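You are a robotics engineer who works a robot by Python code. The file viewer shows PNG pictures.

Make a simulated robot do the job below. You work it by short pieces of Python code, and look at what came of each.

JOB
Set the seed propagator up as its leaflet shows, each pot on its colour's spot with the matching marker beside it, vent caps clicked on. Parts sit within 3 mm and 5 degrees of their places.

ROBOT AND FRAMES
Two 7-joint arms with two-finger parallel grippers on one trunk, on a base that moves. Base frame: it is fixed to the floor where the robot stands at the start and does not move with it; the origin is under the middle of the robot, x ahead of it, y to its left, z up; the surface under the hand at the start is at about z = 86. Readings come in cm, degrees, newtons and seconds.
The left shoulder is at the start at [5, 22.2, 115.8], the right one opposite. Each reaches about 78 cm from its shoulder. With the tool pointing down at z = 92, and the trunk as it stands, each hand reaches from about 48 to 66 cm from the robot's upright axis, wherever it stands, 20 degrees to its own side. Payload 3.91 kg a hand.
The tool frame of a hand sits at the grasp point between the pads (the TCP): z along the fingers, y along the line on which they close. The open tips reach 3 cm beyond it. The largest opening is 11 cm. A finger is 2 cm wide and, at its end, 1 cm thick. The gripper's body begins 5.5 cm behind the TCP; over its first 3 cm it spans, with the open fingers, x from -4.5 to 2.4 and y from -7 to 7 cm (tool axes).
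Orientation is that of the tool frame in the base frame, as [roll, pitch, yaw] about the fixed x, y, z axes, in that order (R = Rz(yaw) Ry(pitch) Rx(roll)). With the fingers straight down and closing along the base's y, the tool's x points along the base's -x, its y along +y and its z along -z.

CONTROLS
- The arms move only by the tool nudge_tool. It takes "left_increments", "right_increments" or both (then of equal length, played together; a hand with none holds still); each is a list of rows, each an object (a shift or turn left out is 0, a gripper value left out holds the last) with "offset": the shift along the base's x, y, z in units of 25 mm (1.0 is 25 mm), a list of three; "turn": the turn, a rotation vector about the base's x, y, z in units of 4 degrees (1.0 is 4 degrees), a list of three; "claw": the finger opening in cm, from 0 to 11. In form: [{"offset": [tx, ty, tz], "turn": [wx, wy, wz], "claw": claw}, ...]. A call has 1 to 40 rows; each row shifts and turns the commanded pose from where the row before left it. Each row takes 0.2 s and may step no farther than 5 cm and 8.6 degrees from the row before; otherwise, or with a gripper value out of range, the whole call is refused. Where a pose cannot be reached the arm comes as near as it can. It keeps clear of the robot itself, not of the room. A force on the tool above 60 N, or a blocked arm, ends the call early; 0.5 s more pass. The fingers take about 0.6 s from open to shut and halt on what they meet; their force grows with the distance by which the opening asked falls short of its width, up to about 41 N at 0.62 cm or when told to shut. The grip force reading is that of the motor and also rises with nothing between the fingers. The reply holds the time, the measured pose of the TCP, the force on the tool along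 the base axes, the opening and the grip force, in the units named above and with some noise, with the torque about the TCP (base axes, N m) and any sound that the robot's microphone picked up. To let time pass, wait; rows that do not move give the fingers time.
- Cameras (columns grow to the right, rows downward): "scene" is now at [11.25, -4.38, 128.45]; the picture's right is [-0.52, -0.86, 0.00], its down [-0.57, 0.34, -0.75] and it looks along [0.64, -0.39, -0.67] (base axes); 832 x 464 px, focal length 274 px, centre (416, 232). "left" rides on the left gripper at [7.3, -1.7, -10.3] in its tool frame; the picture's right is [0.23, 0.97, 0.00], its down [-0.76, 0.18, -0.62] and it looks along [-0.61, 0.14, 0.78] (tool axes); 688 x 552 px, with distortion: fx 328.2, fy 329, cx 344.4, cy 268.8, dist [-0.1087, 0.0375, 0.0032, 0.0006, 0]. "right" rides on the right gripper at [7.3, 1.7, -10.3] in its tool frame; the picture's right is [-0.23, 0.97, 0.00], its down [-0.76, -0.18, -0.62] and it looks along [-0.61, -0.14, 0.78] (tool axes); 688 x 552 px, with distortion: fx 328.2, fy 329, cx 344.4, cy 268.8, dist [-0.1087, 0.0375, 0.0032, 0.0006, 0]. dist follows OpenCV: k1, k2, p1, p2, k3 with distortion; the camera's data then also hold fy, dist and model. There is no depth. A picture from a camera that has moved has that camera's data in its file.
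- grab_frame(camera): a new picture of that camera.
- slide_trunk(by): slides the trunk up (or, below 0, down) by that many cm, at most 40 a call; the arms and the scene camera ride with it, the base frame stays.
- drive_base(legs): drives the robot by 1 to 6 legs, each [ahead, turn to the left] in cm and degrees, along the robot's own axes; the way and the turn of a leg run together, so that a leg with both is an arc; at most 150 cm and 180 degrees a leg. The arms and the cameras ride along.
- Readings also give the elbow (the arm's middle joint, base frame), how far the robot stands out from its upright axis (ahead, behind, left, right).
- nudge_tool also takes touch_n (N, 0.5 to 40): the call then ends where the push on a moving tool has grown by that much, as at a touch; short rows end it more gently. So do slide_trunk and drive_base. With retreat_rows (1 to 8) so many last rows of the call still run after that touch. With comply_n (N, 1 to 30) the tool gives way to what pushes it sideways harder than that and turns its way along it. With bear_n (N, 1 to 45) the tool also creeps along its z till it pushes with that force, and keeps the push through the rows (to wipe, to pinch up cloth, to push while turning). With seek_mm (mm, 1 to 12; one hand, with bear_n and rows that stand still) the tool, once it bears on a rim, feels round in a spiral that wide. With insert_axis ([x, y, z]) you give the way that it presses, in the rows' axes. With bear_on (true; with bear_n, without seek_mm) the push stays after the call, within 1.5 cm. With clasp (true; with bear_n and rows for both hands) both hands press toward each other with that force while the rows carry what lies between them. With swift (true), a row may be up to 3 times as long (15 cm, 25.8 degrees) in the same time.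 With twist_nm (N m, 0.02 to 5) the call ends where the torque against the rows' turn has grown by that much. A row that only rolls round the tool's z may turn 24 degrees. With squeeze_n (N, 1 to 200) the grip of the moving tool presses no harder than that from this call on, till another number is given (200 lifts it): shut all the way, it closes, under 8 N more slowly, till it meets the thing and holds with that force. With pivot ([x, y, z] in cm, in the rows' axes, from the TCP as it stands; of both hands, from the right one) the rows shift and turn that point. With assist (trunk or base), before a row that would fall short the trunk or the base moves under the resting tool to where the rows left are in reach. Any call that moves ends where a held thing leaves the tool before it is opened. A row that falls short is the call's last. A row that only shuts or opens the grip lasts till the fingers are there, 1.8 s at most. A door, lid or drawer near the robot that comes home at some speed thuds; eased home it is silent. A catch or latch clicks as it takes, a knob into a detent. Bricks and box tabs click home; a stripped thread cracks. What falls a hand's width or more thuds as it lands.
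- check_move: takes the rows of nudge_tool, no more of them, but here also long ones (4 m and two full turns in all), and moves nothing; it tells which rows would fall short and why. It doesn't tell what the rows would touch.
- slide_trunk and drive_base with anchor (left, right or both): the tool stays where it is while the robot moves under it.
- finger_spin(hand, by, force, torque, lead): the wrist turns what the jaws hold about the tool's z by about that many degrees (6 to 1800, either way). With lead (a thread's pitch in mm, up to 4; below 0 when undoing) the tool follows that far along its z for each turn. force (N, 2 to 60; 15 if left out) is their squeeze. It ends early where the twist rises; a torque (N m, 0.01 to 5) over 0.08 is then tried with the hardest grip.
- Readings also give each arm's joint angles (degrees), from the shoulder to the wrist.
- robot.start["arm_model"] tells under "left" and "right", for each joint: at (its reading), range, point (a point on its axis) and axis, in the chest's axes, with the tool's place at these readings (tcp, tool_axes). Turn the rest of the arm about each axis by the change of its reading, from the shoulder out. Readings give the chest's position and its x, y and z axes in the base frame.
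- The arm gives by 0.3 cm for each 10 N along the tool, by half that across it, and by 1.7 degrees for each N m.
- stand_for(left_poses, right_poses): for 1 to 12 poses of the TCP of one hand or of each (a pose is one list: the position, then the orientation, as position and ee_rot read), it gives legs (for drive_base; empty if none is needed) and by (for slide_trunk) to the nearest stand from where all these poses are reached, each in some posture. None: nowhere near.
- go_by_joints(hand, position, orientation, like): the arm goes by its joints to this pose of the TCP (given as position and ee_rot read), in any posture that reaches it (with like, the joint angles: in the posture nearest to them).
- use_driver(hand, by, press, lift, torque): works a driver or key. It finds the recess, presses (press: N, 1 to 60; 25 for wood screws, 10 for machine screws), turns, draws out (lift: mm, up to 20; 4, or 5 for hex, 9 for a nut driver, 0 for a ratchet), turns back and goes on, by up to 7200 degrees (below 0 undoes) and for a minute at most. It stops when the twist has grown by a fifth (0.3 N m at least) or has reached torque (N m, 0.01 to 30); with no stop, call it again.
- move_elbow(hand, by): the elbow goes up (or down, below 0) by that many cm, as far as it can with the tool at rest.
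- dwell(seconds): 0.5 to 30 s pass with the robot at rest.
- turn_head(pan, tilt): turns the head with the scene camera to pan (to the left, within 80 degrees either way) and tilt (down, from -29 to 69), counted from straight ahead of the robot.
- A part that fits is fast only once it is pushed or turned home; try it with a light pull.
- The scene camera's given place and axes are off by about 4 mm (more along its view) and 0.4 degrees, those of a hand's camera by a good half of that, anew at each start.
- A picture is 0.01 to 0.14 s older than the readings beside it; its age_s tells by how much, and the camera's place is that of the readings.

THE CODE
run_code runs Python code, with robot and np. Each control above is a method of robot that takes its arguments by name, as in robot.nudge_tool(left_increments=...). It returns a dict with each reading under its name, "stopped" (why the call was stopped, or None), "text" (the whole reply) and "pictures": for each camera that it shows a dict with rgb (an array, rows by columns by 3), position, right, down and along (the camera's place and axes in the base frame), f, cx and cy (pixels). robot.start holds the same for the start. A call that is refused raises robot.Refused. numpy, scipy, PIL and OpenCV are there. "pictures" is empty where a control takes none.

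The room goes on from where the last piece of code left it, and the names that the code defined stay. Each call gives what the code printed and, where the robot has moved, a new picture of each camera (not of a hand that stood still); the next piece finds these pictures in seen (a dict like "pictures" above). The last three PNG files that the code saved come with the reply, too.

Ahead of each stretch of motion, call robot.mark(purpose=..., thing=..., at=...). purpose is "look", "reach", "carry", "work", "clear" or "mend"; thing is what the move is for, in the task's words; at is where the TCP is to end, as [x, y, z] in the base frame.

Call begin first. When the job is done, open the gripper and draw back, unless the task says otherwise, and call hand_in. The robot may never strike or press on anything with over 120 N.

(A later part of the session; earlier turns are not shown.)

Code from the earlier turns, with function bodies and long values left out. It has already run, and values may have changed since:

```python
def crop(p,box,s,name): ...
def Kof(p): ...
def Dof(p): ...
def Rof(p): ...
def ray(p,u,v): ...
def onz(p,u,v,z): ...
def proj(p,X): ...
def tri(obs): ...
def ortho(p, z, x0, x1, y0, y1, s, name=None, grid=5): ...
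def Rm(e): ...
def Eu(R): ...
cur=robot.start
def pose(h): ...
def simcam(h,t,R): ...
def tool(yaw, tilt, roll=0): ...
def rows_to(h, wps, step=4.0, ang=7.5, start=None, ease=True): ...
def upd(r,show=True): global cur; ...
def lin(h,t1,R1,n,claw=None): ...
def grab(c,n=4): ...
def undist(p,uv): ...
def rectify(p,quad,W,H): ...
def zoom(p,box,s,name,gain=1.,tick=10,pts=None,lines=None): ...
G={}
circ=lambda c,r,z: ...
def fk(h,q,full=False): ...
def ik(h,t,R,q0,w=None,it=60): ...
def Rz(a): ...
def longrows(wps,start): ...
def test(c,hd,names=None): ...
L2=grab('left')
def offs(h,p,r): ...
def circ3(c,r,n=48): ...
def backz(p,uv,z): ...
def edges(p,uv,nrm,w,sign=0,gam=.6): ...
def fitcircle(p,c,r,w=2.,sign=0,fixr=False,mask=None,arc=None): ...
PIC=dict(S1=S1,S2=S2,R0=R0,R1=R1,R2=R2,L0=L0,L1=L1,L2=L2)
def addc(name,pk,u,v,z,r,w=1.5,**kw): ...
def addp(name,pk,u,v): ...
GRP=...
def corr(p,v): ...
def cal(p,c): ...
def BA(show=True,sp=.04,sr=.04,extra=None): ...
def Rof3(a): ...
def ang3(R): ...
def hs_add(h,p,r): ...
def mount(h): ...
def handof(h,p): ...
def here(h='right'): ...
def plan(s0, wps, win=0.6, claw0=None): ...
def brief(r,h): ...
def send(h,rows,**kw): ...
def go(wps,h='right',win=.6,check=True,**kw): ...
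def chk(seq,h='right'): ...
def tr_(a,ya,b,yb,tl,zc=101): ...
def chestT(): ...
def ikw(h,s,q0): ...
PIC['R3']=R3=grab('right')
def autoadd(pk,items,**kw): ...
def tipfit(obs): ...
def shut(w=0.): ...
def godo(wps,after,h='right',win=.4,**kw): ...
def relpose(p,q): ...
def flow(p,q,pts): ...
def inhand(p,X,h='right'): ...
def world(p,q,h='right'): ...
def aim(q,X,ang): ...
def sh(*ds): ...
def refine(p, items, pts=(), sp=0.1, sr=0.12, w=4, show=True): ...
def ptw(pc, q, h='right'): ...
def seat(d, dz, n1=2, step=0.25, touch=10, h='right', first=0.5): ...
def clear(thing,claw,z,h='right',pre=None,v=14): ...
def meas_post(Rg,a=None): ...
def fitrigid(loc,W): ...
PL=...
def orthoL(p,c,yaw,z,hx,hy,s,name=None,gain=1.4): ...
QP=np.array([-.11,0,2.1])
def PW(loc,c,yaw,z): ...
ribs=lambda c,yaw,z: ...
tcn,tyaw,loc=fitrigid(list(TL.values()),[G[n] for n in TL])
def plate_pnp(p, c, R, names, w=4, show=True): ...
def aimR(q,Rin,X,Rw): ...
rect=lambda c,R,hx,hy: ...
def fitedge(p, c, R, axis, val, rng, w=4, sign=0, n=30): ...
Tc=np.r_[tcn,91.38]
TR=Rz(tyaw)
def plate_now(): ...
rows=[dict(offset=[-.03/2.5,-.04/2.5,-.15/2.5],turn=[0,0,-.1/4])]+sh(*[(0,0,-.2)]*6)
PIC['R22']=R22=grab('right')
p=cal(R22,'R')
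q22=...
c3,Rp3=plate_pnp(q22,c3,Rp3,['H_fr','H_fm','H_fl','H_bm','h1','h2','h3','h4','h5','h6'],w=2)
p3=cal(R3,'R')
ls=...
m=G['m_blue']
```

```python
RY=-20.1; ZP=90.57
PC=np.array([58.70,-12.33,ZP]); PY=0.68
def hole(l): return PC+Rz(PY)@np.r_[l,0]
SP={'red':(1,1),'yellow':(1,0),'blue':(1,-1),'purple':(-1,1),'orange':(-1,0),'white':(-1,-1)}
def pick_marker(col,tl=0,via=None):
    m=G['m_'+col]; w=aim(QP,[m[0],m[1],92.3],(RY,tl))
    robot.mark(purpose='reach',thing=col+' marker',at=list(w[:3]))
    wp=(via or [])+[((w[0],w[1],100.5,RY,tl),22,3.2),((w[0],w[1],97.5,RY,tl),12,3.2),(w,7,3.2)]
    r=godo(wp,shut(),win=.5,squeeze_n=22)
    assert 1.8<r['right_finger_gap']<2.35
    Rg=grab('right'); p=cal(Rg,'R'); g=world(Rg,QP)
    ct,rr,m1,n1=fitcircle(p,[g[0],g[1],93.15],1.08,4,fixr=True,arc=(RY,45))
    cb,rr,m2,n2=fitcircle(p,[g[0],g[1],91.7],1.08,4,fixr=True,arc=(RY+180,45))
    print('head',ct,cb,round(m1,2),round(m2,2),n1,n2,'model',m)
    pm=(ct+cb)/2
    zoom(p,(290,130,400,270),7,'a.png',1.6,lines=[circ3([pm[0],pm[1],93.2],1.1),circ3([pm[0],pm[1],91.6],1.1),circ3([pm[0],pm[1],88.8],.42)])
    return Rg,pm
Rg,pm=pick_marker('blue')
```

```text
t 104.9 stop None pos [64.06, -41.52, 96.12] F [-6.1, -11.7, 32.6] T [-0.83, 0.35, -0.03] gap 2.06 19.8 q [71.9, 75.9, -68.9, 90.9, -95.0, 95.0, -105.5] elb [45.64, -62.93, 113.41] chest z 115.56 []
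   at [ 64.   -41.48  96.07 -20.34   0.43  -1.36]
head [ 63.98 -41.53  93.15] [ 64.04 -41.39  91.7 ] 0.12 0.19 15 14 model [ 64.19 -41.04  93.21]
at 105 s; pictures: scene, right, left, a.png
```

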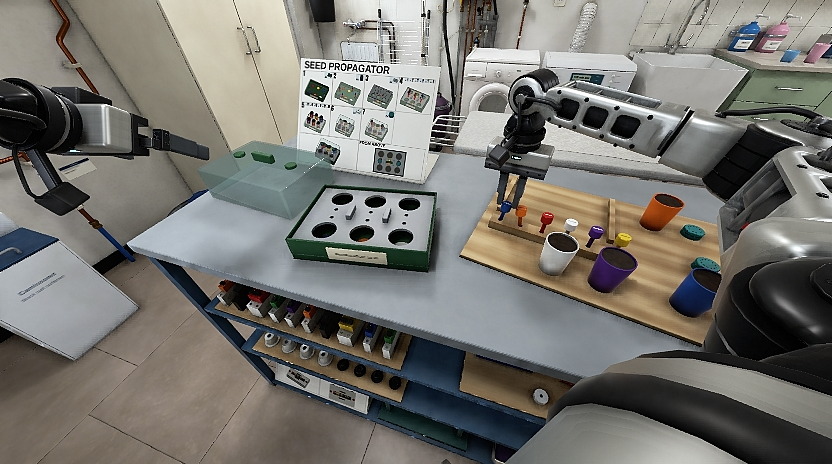

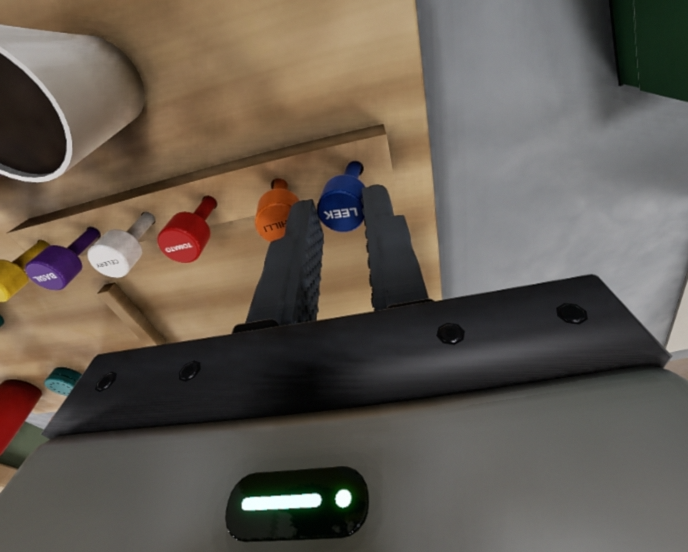

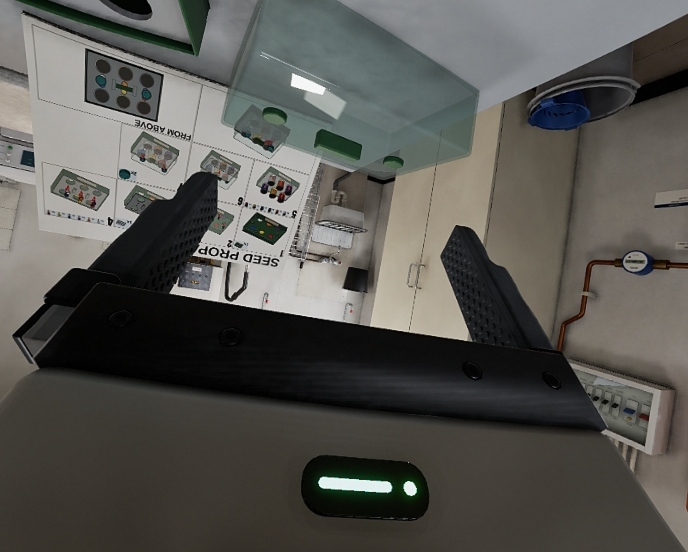

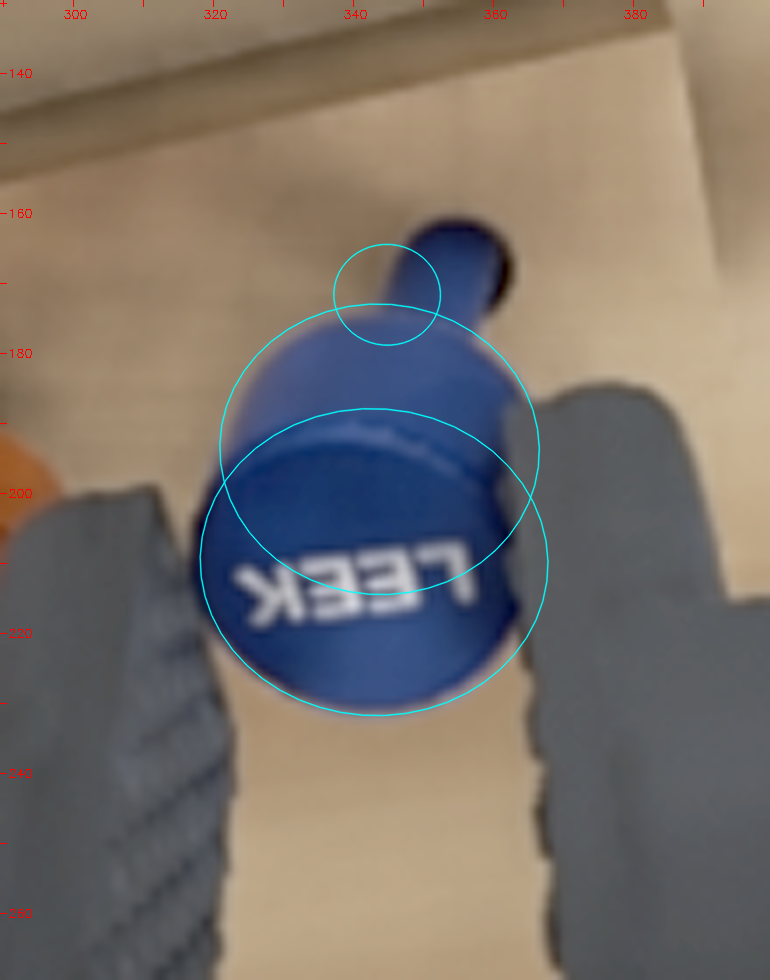

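```python
Rbad=Rg
robot.mark(purpose='mend',thing='blue marker',at=[64.1,-41.0,97.8])
rows=[dict(offset=[0,0,.9/2.5]),dict(offset=[0,0,.7/2.5],claw=3.1),dict(offset=[0,0,.4/2.5],claw=3.1),dict(offset=[0,0,.7/2.5],claw=3.1),dict(offset=[0,0,.7/2.5],claw=3.1)]
r=send('right',rows)
R23=grab('right');p=cal(R23,'R')
ls=[]
for n in GRP['mk']:
    m=G[n]; ls+=[circ3(m,1.1),circ3([m[0],m[1],88.8],.42)]
zoom(p,(90,90,430,290),4,'a.png',1.5,lines=ls)
zoom(cal(Rbad,'R'),(90,110,430,310),4,'b.png',1.5,lines=ls)
print(relpose(L2,grab('left')))
```

```text
t 106.4 stop None pos [64.06, -41.03, 98.02] F [0.8, -0.1, -0.1] T [-0.03, -0.01, -0.01] gap 3.16 0.1 q [73.6, 76.2, -67.2, 91.9, -93.8, 96.8, -105.4] elb [45.57, -63.2, 113.68] chest z 115.45 []
   at [ 64.02 -40.94  98.06 -19.82   0.23   0.1 ]
(array([-0.07,  0.02,  0.1 ]), array([-0.01,  0.13,  0.04]))
at 106 s; pictures: scene, right, left, a.png, b.png
```

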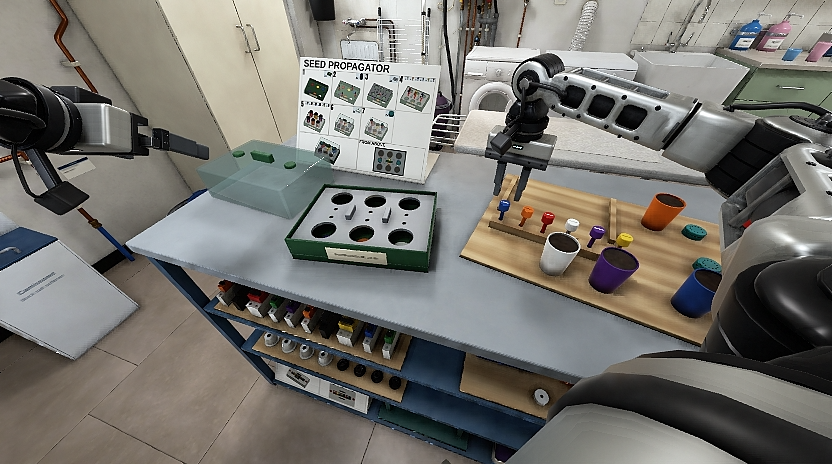

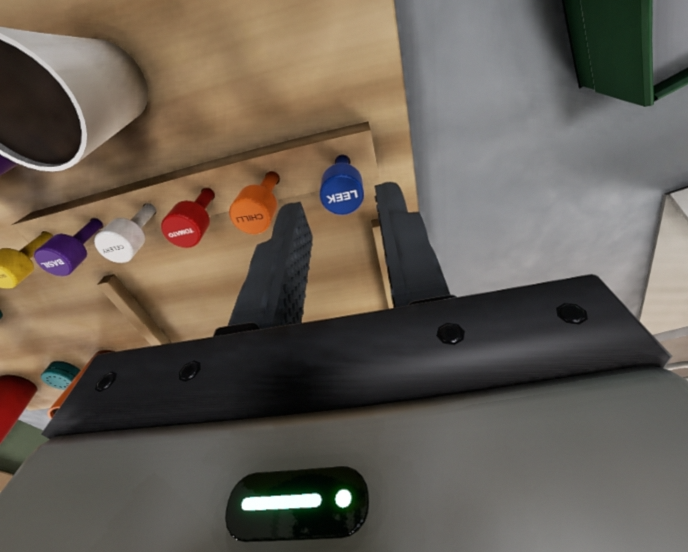

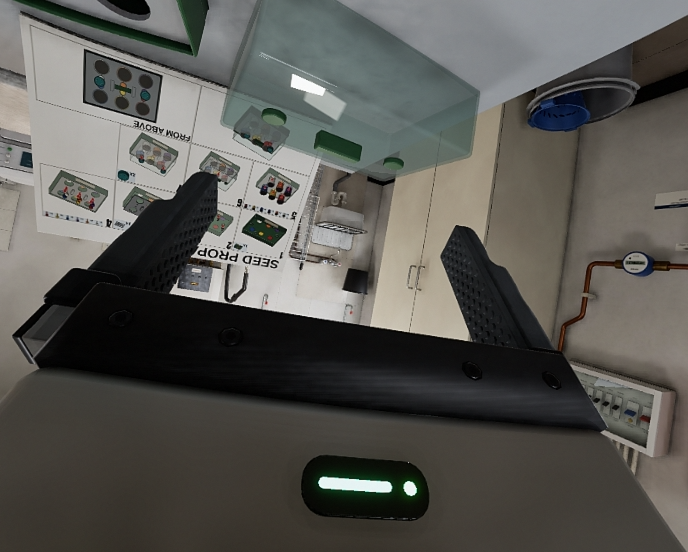

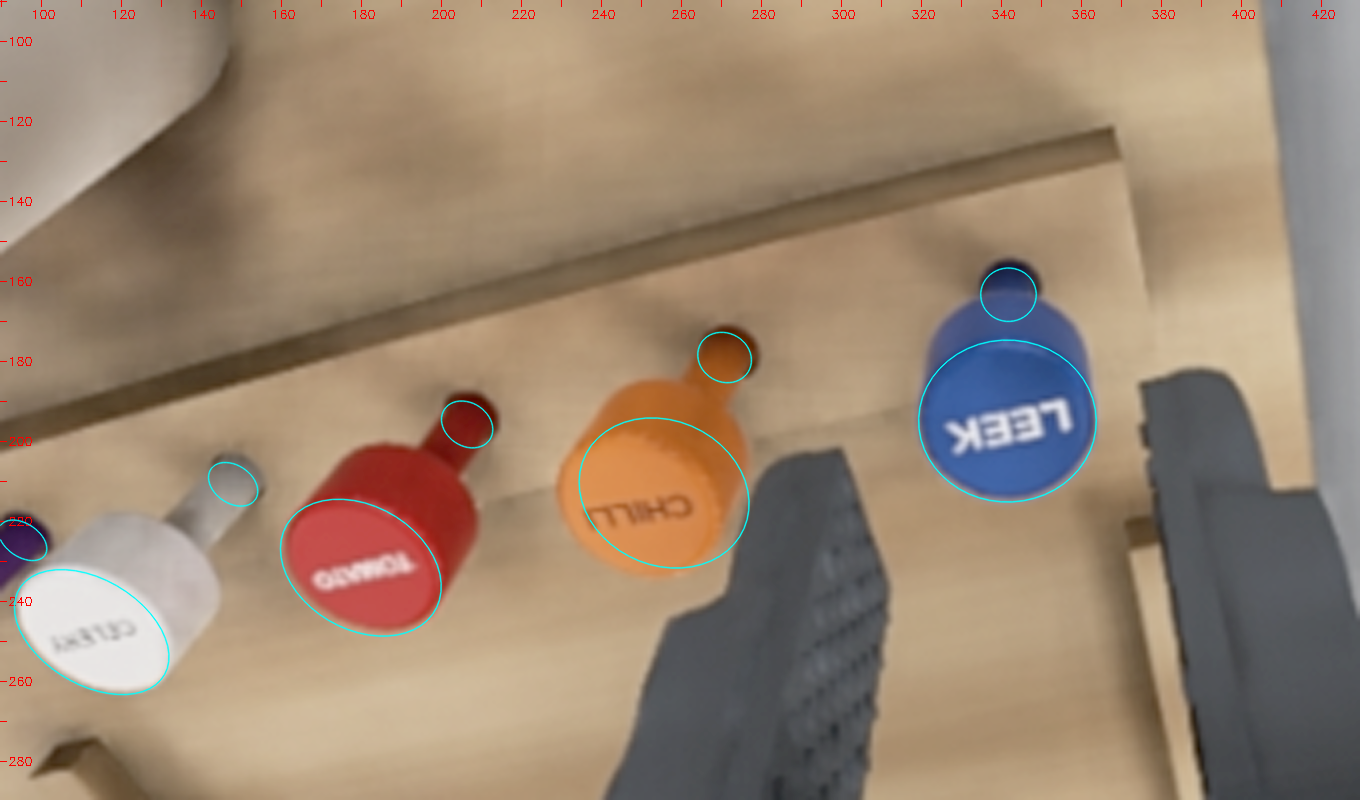

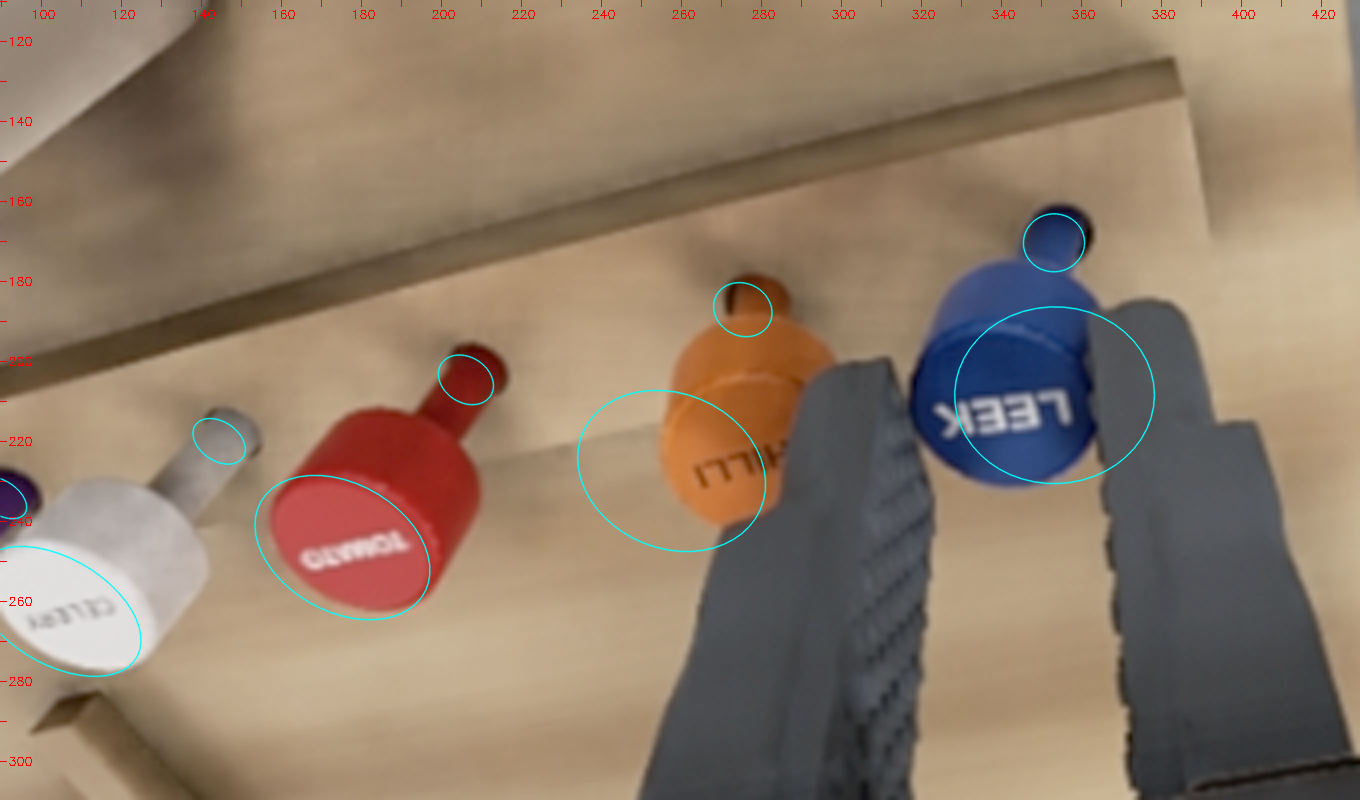

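```python
def meas_marker(Rg,show=True):
    p=cal(Rg,'R'); g=world(Rg,QP); yw=ang3(handof('right',Rg)[1])[0]
    ct,rr,m1,n1=fitcircle(p,[g[0],g[1],93.15],1.08,4,fixr=True,arc=(yw,45))
    cb,rr,m2,n2=fitcircle(p,[g[0],g[1],91.7],1.08,4,fixr=True,arc=(yw+180,45))
    print('head',ct,cb,round(m1,2),round(m2,2),n1,n2)
    pm=(ct+cb)/2
    if show: zoom(p,(290,130,400,270),6,'a.png',1.6,lines=[circ3([pm[0],pm[1],93.2],1.1),circ3([pm[0],pm[1],91.6],1.1),circ3([pm[0],pm[1],88.7],.42)])
    return pm
c=fitcircle(p,G['m_blue'],1.08,3)[0]; print(c)
w=aim(QP,[c[0],c[1],92.3],(RY,0))
robot.mark(purpose='reach',thing='blue marker',at=list(w[:3]))
r=godo([(w,7,3.1)],shut(),win=.4,squeeze_n=22)
Rg=grab('right'); pm=meas_marker(Rg)
```

```text
[ 64.13 -41.01  93.21]
t 108.6 stop None pos [64.16, -40.98, 94.43] F [-0.5, 0.0, 0.1] T [-0.01, -0.02, -0.03] gap 2.08 19.5 q [69.6, 76.0, -68.8, 90.9, -94.6, 91.8, -105.6] elb [46.07, -63.19, 113.19] chest z 115.45 []
   at [ 64.3  -41.01  94.44 -20.34  -0.32  -0.13]
head [ 64.27 -41.03  93.15] [ 64.28 -41.02  91.7 ] 0.08 0.05 15 11
at 109 s; pictures: scene, right, a.png
```

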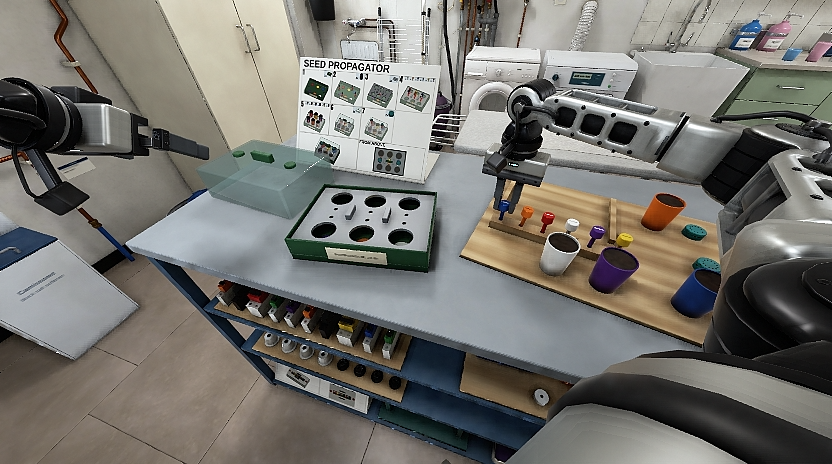

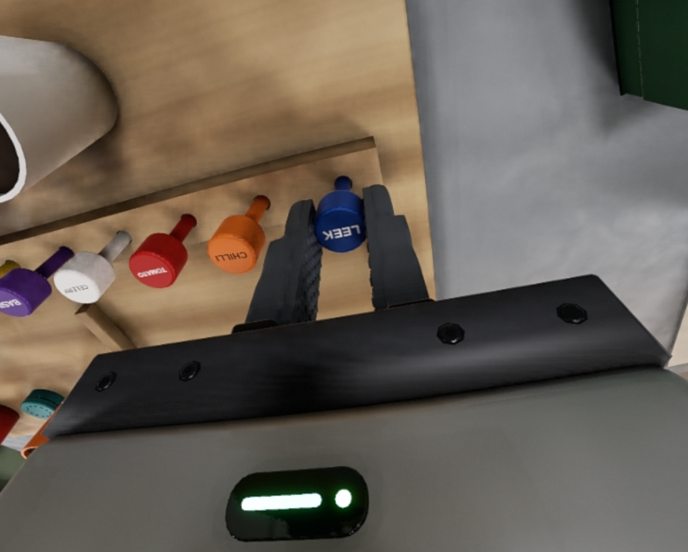

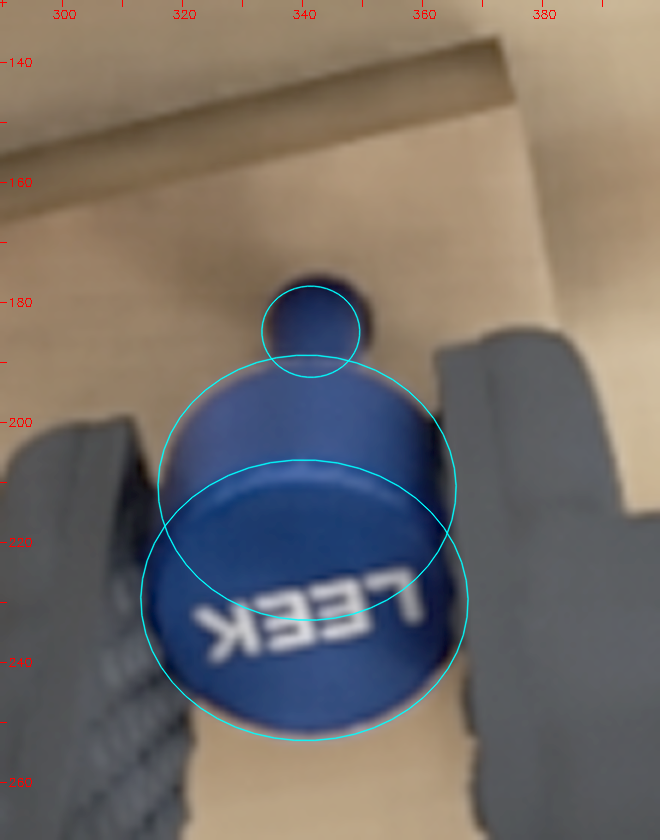

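```python
ML=6.6
def carry_marker(col,Rg,pm,zc=102.0,hov=1.1):
    s=here(); qt=inhand(Rg,[pm[0],pm[1],93.2]); qtip=inhand(Rg,[pm[0],pm[1],93.2-ML])
    sx,sy=SP[col]; H=hole((1.4*sx,8*sy)); ang=(s[3]+PY-RY,s[4],s[5]); w=aim(qtip,H+[0,0,hov],ang)
    robot.mark(purpose='carry',thing=col+' marker to its hole',at=list(w[:3]))
    r=go([((s[0],s[1],s[2]+3,*s[3:]),7),((s[0],s[1],zc+1,*s[3:]),14),((w[0],w[1],zc+.6,*ang),22),(w,9)],win=.5)
    return qt,qtip,H
qt,qtip,H=carry_marker('blue',Rg,pm)
PIC['R24']=Rh=grab('right');p=cal(Rh,'R'); S6=grab('scene')
tip=world(Rh,qtip); print(tip,H)
zoom(p,(300,130,390,220),10,'a.png',1.6,lines=[circ3(H,.42),circ3(tip,.35)])
zoom(cal(S6,'S'),(380,170,440,230),14,'b.png',1.3,lines=[circ3(H,.42),circ3(tip,.35),circ3(world(Rh,qt),1.1)])
```

```text
t 111.9 stop None pos [60.0, -20.14, 99.64] F [0.1, 0.0, 0.5] T [-0.02, -0.03, -0.02] gap 2.08 19.6 q [83.3, 43.4, -73.3, 79.3, -97.0, 101.1, -105.9] elb [50.34, -46.82, 113.56] chest z 115.38 []
   at [ 60.08 -20.27  99.58   0.51  -0.16  -0.17]
[ 60.08 -20.29  91.73] [ 60.19 -20.31  90.57]
at 112 s; pictures: scene, right, a.png, b.png
```

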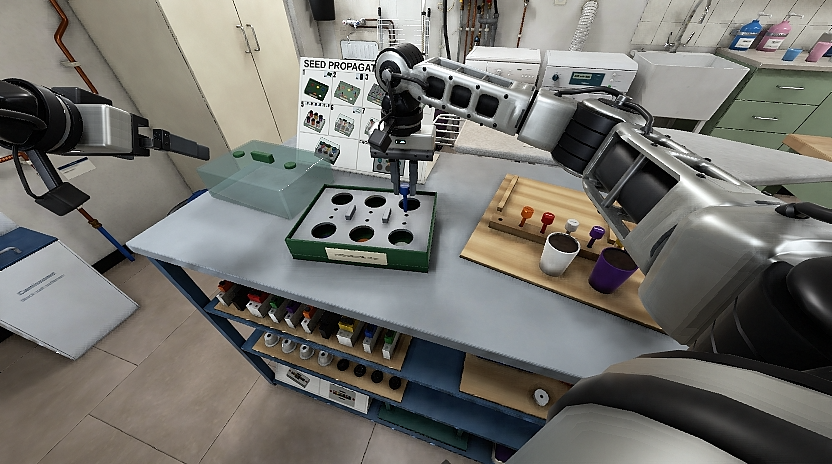

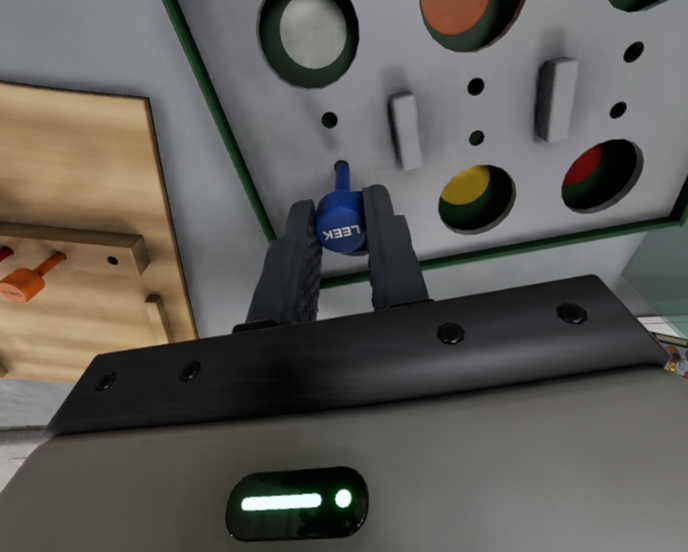

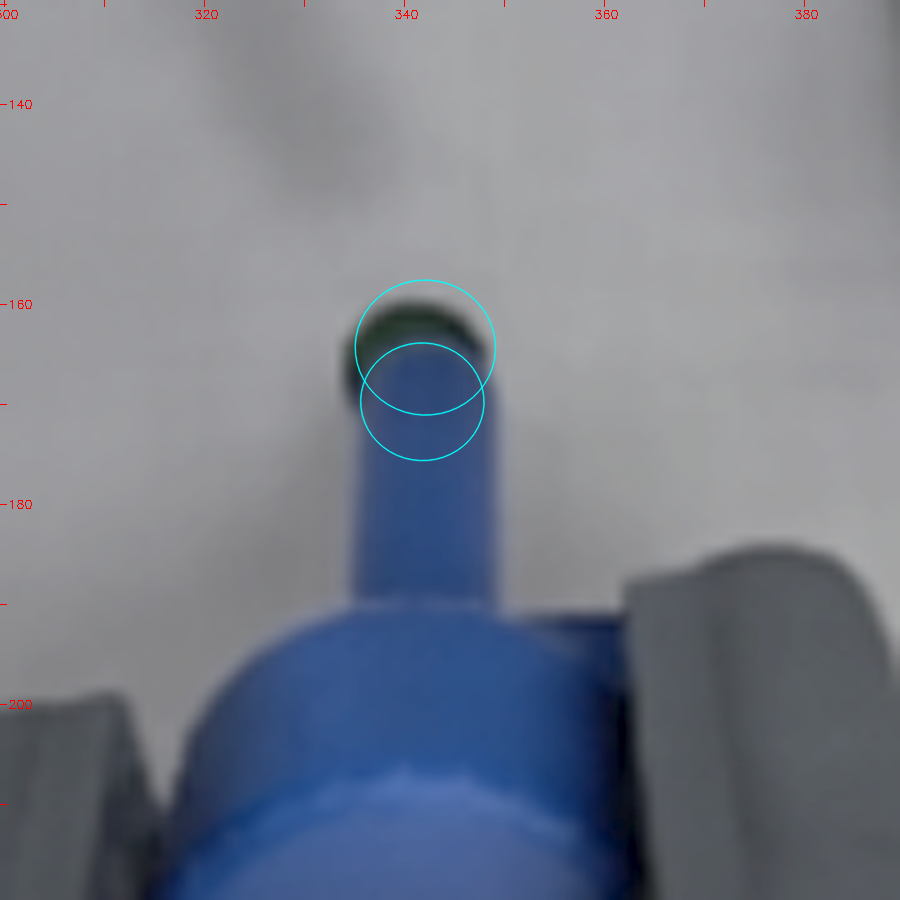

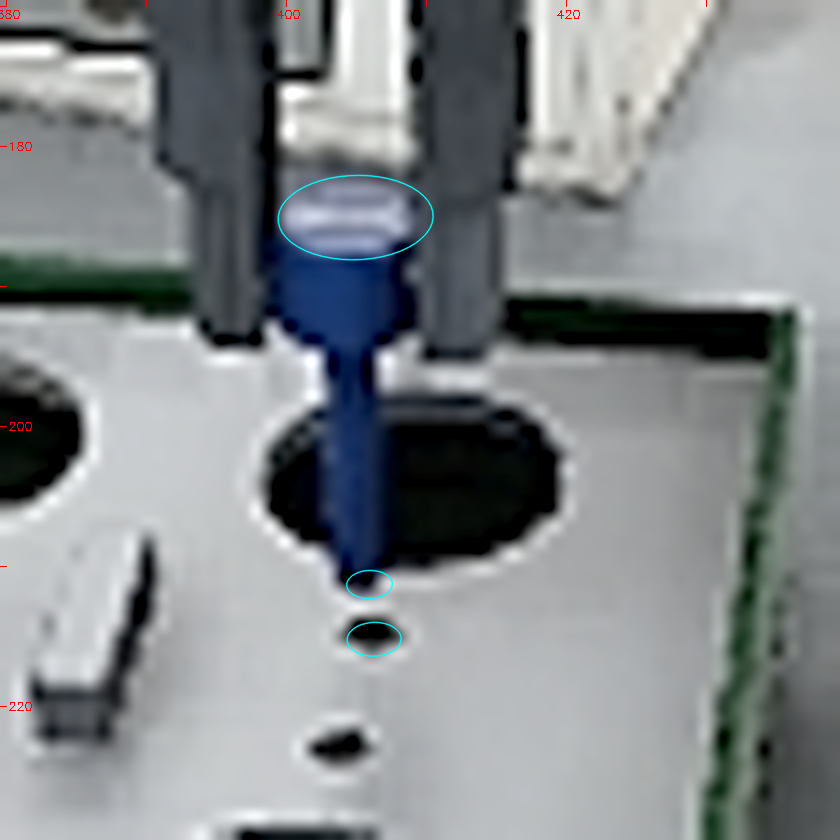

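```python
def stem_fit(p,top,tip,rr=.385):
    # sideways place of the stem from its two edges, and the row of its near end
    out=[]
    ax=(tip-top)/np.linalg.norm(tip-top); v=np.cross(ax,tip-p['position']); v/=np.linalg.norm(v)
    for sg in (1,-1):
        X=np.array([tip-ax*k for k in np.linspace(.7,2.2,10)]); uv=proj(p,X+sg*rr*v); d=proj(p,X+sg*(rr+.1)*v)-uv; n=d/np.linalg.norm(d,axis=1)[:,None]
        E,g=edges(p,uv,n,4); out.append(sg*(rr+.1*np.median(((E-uv)*n).sum(1)/np.linalg.norm(d,axis=1))))
    lat=(out[0]+out[1])/2; rad=(out[0]-out[1])/2
    return tip+lat*v,rad,lat
c4,Rp4=plate_pnp(p,PC,Rz(PY),['H_fr','H_bm','H_bL','h1','h2','h3','h4','h5'])
H2=c4+Rp4@[1.4,-8,0]; print('hole',H2,fitcircle(p,H2,.425,2,fixr=True,sign=1,arc=(200,60)))
top=world(Rh,qt); print(stem_fit(p,top,tip))
pg=cal(Rg,'R')
zoom(p,(325,150,360,185),26,'a.png',1.3,tick=5,lines=[circ3(H2,.425)])
```

```text
plate [ 58.79 -12.4   90.64] [0.81 0.16 0.13] res 0.99
hole [ 60.3  -20.38  90.62] (array([ 60.3 , -20.4 ,  90.62]), 0.425, 0.040372421808764755, 20)
(array([ 60.09, -20.26,  91.73]), np.float64(0.37323616021469364), np.float64(-0.035459870578648356))
at 112 s; pictures: a.png
```

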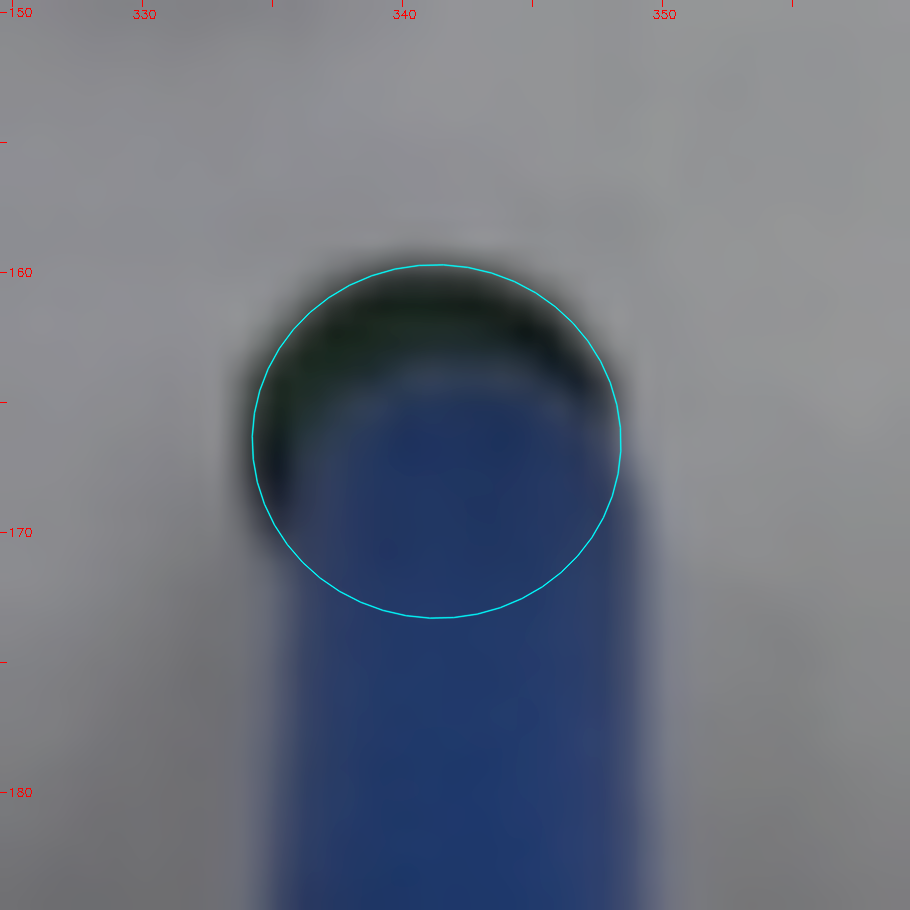

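```python
robot.mark(purpose='carry',thing='blue marker into its hole',at=[60.3,-20.4,95.3])
def feed(d,gap,touch=4,depth=3.4):
    rows=sh(*[(d[0]/2,d[1]/2,-(gap-.55)/2)]*2,(0,0,-.25),(0,0,-.25),(0,0,-.25),(0,0,-.3)); n=int(np.ceil((depth-.5)/.45)); rows+=sh(*[(0,0,-(depth-.5)/n)]*n)
    return send('right',rows,touch_n=touch)
r=feed((.24,-.13),1.11)
Rs=grab('right');p=cal(Rs,'R'); tip=world(Rs,qtip)
c4,Rp4=plate_pnp(p,PC,Rz(PY),['H_fr','H_bm','H_bL','h1','h2','h3','h4','h5']); H2=c4+Rp4@[1.4,-8,0]; print(tip,H2)
zoom(p,(310,150,380,220),12,'a.png',1.3,tick=5,lines=[circ3(H2,.425)])
```

```text
t 115.2 stop stopped in row 13 (right hand): the force on the tool changed by as much as was asked; the commanded pose now lies on the row's line, as far along as the tool got pos [60.38, -20.37, 95.27] F [-0.9, 0.9, 0.7] T [0.0, 0.01, 0.02] gap 2.08 19.3 q [79.0, 43.8, -74.7, 78.9, -99.1, 96.1, -106.8] elb [50.39, -47.22, 111.48] chest z 115.38 ["stopped in row 13 (right hand): the force on the tool changed by as much as was asked; the commanded pose now lies on the row's line, as far along as the tool got"]
   at [ 60.22 -20.44  95.23   0.53  -0.25  -0.07]
Traceback (most recent call last):
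  File "code69", line 8, in <module>
    c4,Rp4=plate_pnp(p,PC,Rz(PY),['H_fr','H_bm','H_bL','h1','h2','h3','h4','h5']); H2=c4+Rp4@[1.4,-8,0]; print(tip,H2)
           ~~~~~~~~~^^^^^^^^^^^^^^^^^^^^^^^^^^^^^^^^^^^^^^^^^^^^^^^^^^^^^^^^^^^^^
  File "code54", line 10, in plate_pnp
    l=np.r_[PL[n],0]; x=c+R@l; cc,rr,m,k=fitcircle(p,x,2.5 if abs(l[0])>2 else .42,w); X.append(l);U.append(proj(p,cc)[0])
                                         ~~~~~~~~~^^^^^^^^^^^^^^^^^^^^^^^^^^^^^^^^^^^
  File "code17", line 28, in fitcircle
    ok=g>.2*np.percentile(g[g>0],70)
            ~~~~~~~~~~~~~^^^^^^^^^^^
IndexError: index -1 is out of bounds for axis 0 with size 0
at 115 s; pictures: scene, right
```

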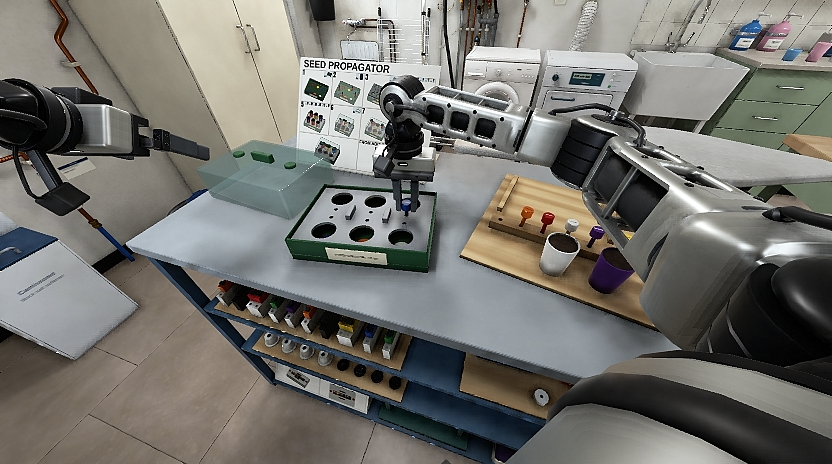

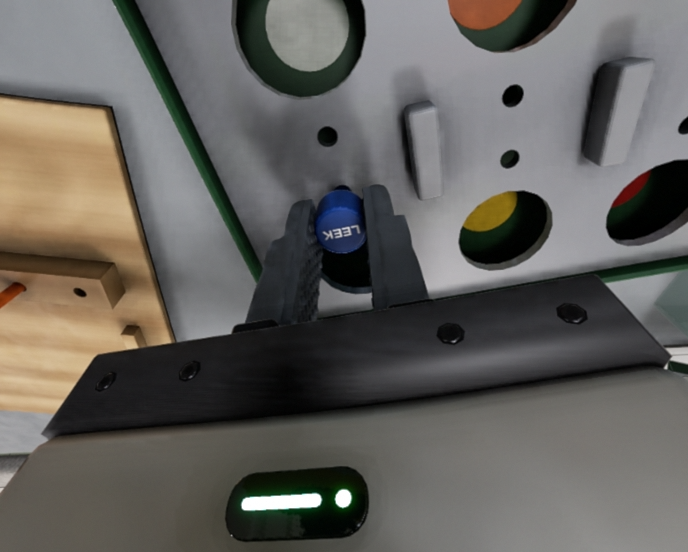

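```python
def visible(p,x,r,m=3):
    uv=proj(p,circ3(x,r,12)); return (uv[:,0]>m).all() and (uv[:,0]<688-m).all() and (uv[:,1]>m).all() and (uv[:,1]<345-.135*uv[:,0]).all()
def freeview(p,x,r):
    if not visible(p,x,r): return False
    uv=proj(p,circ3(x,r,12)); return not ((uv[:,1]>178-(uv[:,0]-360)*.2)&(uv[:,0]>235)&(uv[:,0]<450)).any()
def pick_marker(col,tl=0,via=None,yw=None,at=None):
    assert cur['right_finger_gap']<3.4
    yw=RY if yw is None else yw
    m=G['m_'+col] if at is None else at; w=aim(QP,[m[0],m[1],92.3],(yw,tl))
    robot.mark(purpose='reach',thing=col+' marker',at=list(w[:3]))
    wp=(via or [])+[((w[0],w[1],100.8,yw,tl),22,3.2),((w[0],w[1],97.5,yw,tl),10,3.2),(w,7,3.2)]
    r=go(wp,win=.5)
    assert abs(r['right_contact_force'][2])<3
    r=send('right',shut(),squeeze_n=22)
    assert 1.8<r['right_finger_gap']<2.35
    Rg=grab('right'); return Rg,meas_marker(Rg)
r=clear('blue marker',3.2,100)
Rc=grab('right');p=cal(Rc,'R'); zoom(p,(280,110,420,250),5,'b.png',1.4,lines=[circ3(H+[0,0,3.45],1.1)])
Rg,pm=pick_marker('yellow')
```

```text
t 116.8 stop None pos [60.33, -20.56, 100.07] F [0.3, -0.3, 0.7] T [0.0, -0.04, 0.02] gap 3.19 0.1 q [83.8, 43.8, -72.9, 78.8, -96.8, 101.7, -106.7] elb [50.64, -47.1, 113.45] chest z 115.38 []
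   at [ 60.32 -20.54 100.08   0.47  -0.2   -0.07]
t 120.4 stop None pos [56.41, -62.1, 94.46] F [-0.1, -1.1, -0.2] T [0.01, 0.0, 0.01] gap 3.19 0.1 q [75.3, 114.8, -85.1, 105.8, -86.7, 80.1, -128.8] elb [30.69, -75.13, 118.28] chest z 115.36 []
   at [ 56.38 -62.2   94.47 -20.09   0.23  -0.18]
t 121.2 stop None pos [56.41, -62.11, 94.44] F [-0.1, 0.5, 0.0] T [0.0, 0.0, -0.02] gap 2.07 20.0 q [75.2, 114.8, -85.1, 105.8, -86.7, 80.1, -128.8] elb [30.69, -75.13, 118.28] chest z 115.36 []
   at [ 56.39 -62.2   94.45 -20.09   0.22  -0.2 ]
head [ 56.53 -62.24  93.15] [ 56.48 -62.24  91.7 ] 0.21 0.1 15 13
at 121 s; pictures: scene, right, b.png, a.png
```

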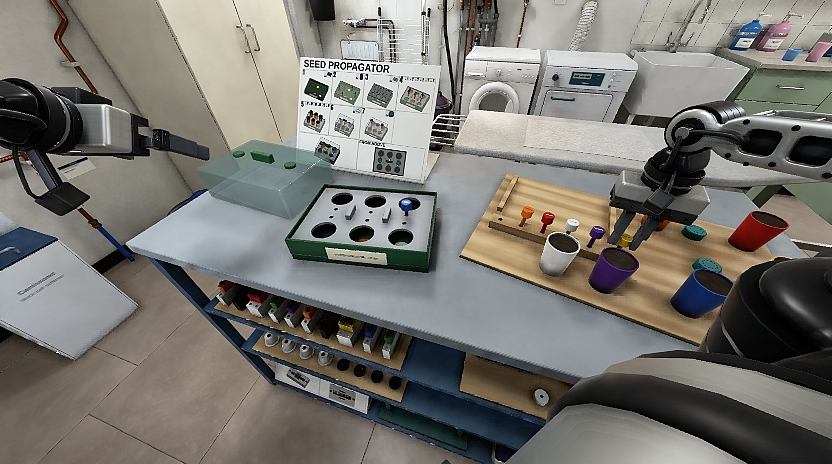

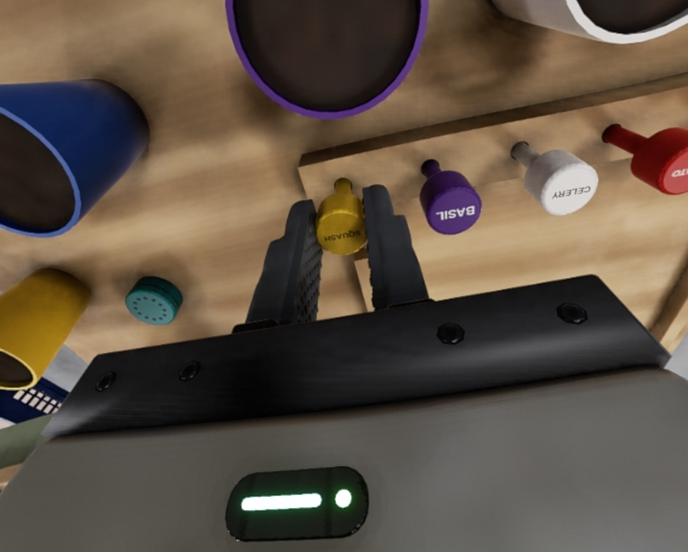

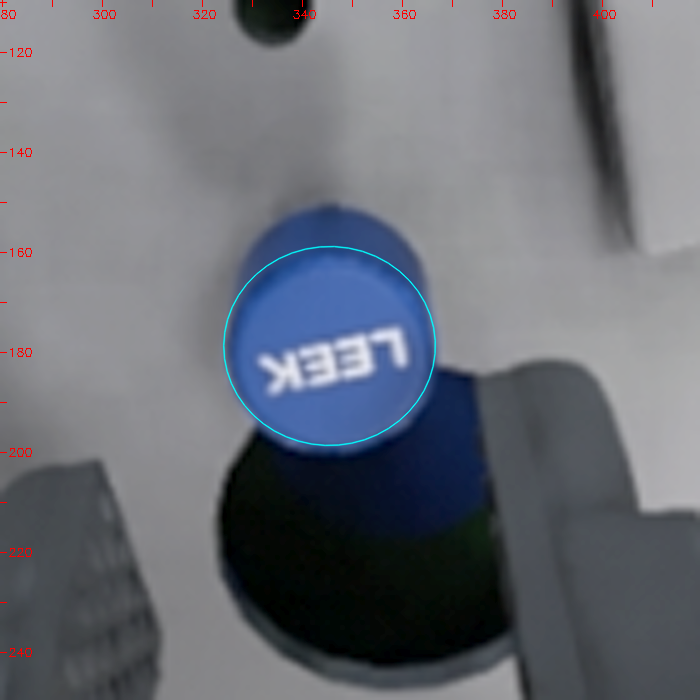

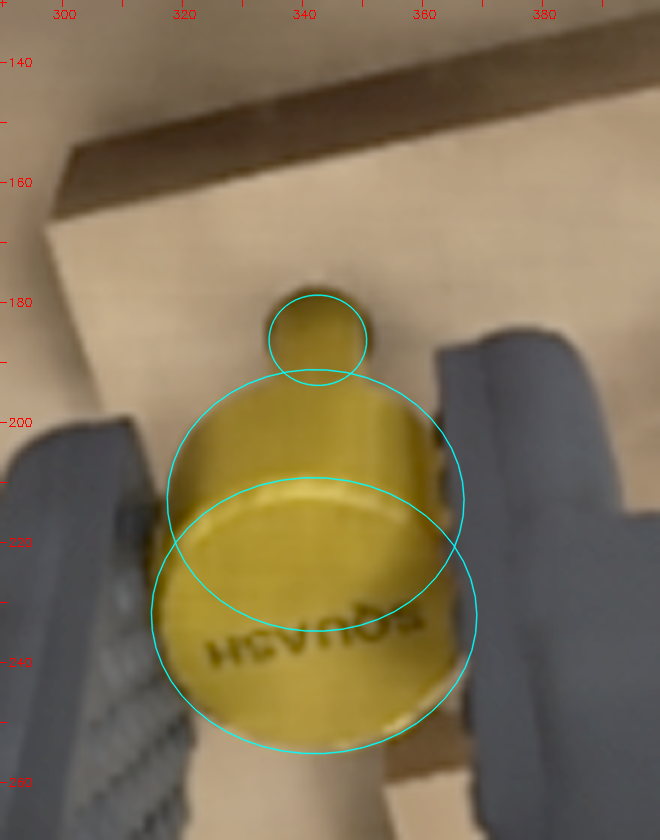

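```python
def marker_offset(col,qt,qtip,skip=()):
    Rh=grab('right');p=cal(Rh,'R'); tip=world(Rh,qtip); top=world(Rh,qt); sx,sy=SP[col]
    names=[n for n,l in PL.items() if freeview(p,hole(l),2.5 if abs(l[0])>2 else .45) and l!=(1.4*sx,8*sy) and n not in skip]
    c4,Rp4=plate_pnp(p,PC,Rz(PY),names); H2=c4+Rp4@[1.4*sx,8*sy,0]
    hc=fitcircle(p,H2,.425,2,fixr=True,sign=1,arc=(195,55))
    t2,rad,lat=stem_fit(p,top,tip)
    u=p['position']-t2;u[2]=0;u/=np.linalg.norm(u); v=np.array([-u[1],u[0],0]); an=np.radians([-20,-10,0,10,20])
    X=t2+.375*(np.cos(an)[:,None]*u+np.sin(an)[:,None]*v); uv=proj(p,X); d=proj(p,X+.1*u)-uv; n=d/np.linalg.norm(d,axis=1)[:,None]
    E,g=edges(p,uv,n,2.5); lon=.1*np.median(((E-uv)*n).sum(1)/np.linalg.norm(d,axis=1))
    t3=t2+(lon+.03)*u; d=(H2-t3)[:2]
    print(names,'\n hole',H2,hc[0],'tip',tip,'->',t3,'rad',round(rad,3),'lat',round(lat,3),'lon',round(lon,3),'d',d,'gap',round(t3[2]-H2[2],2))
    zoom(p,(315,145,370,200),14,'a.png',1.3,tick=5,lines=[circ3(H2,.425),circ3(t2+lon*u,.375)])
    return d,t3[2]-H2[2]
qt,qtip,H=carry_marker('yellow',Rg,pm,zc=102.4)
d,gap=marker_offset('yellow',qt,qtip,skip=('h6',))
```

```text
t 125.7 stop None pos [60.02, -12.23, 99.47] F [0.1, -0.3, -0.2] T [0.0, 0.0, -0.01] gap 2.07 19.3 q [86.6, 27.4, -75.8, 60.7, -99.0, 99.7, -108.5] elb [49.6, -38.73, 113.92] chest z 115.16 []
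   at [ 59.92 -12.3   99.45   0.69   0.06  -0.19]
plate [ 58.63 -12.44  90.6 ] [ 0.61 -4.82 -0.3 ] res 1.42
['H_fr', 'h1', 'h2', 'h3', 'h5'] 
 hole [ 60.03 -12.42  90.72] [ 59.97 -12.4   90.72] tip [ 60.02 -12.3   91.6 ] -> [ 59.98 -12.32  91.6 ] rad 0.376 lat 0.033 lon 0.005 d [ 0.05 -0.1 ] gap 0.88
at 126 s; pictures: scene, right, a.png
```

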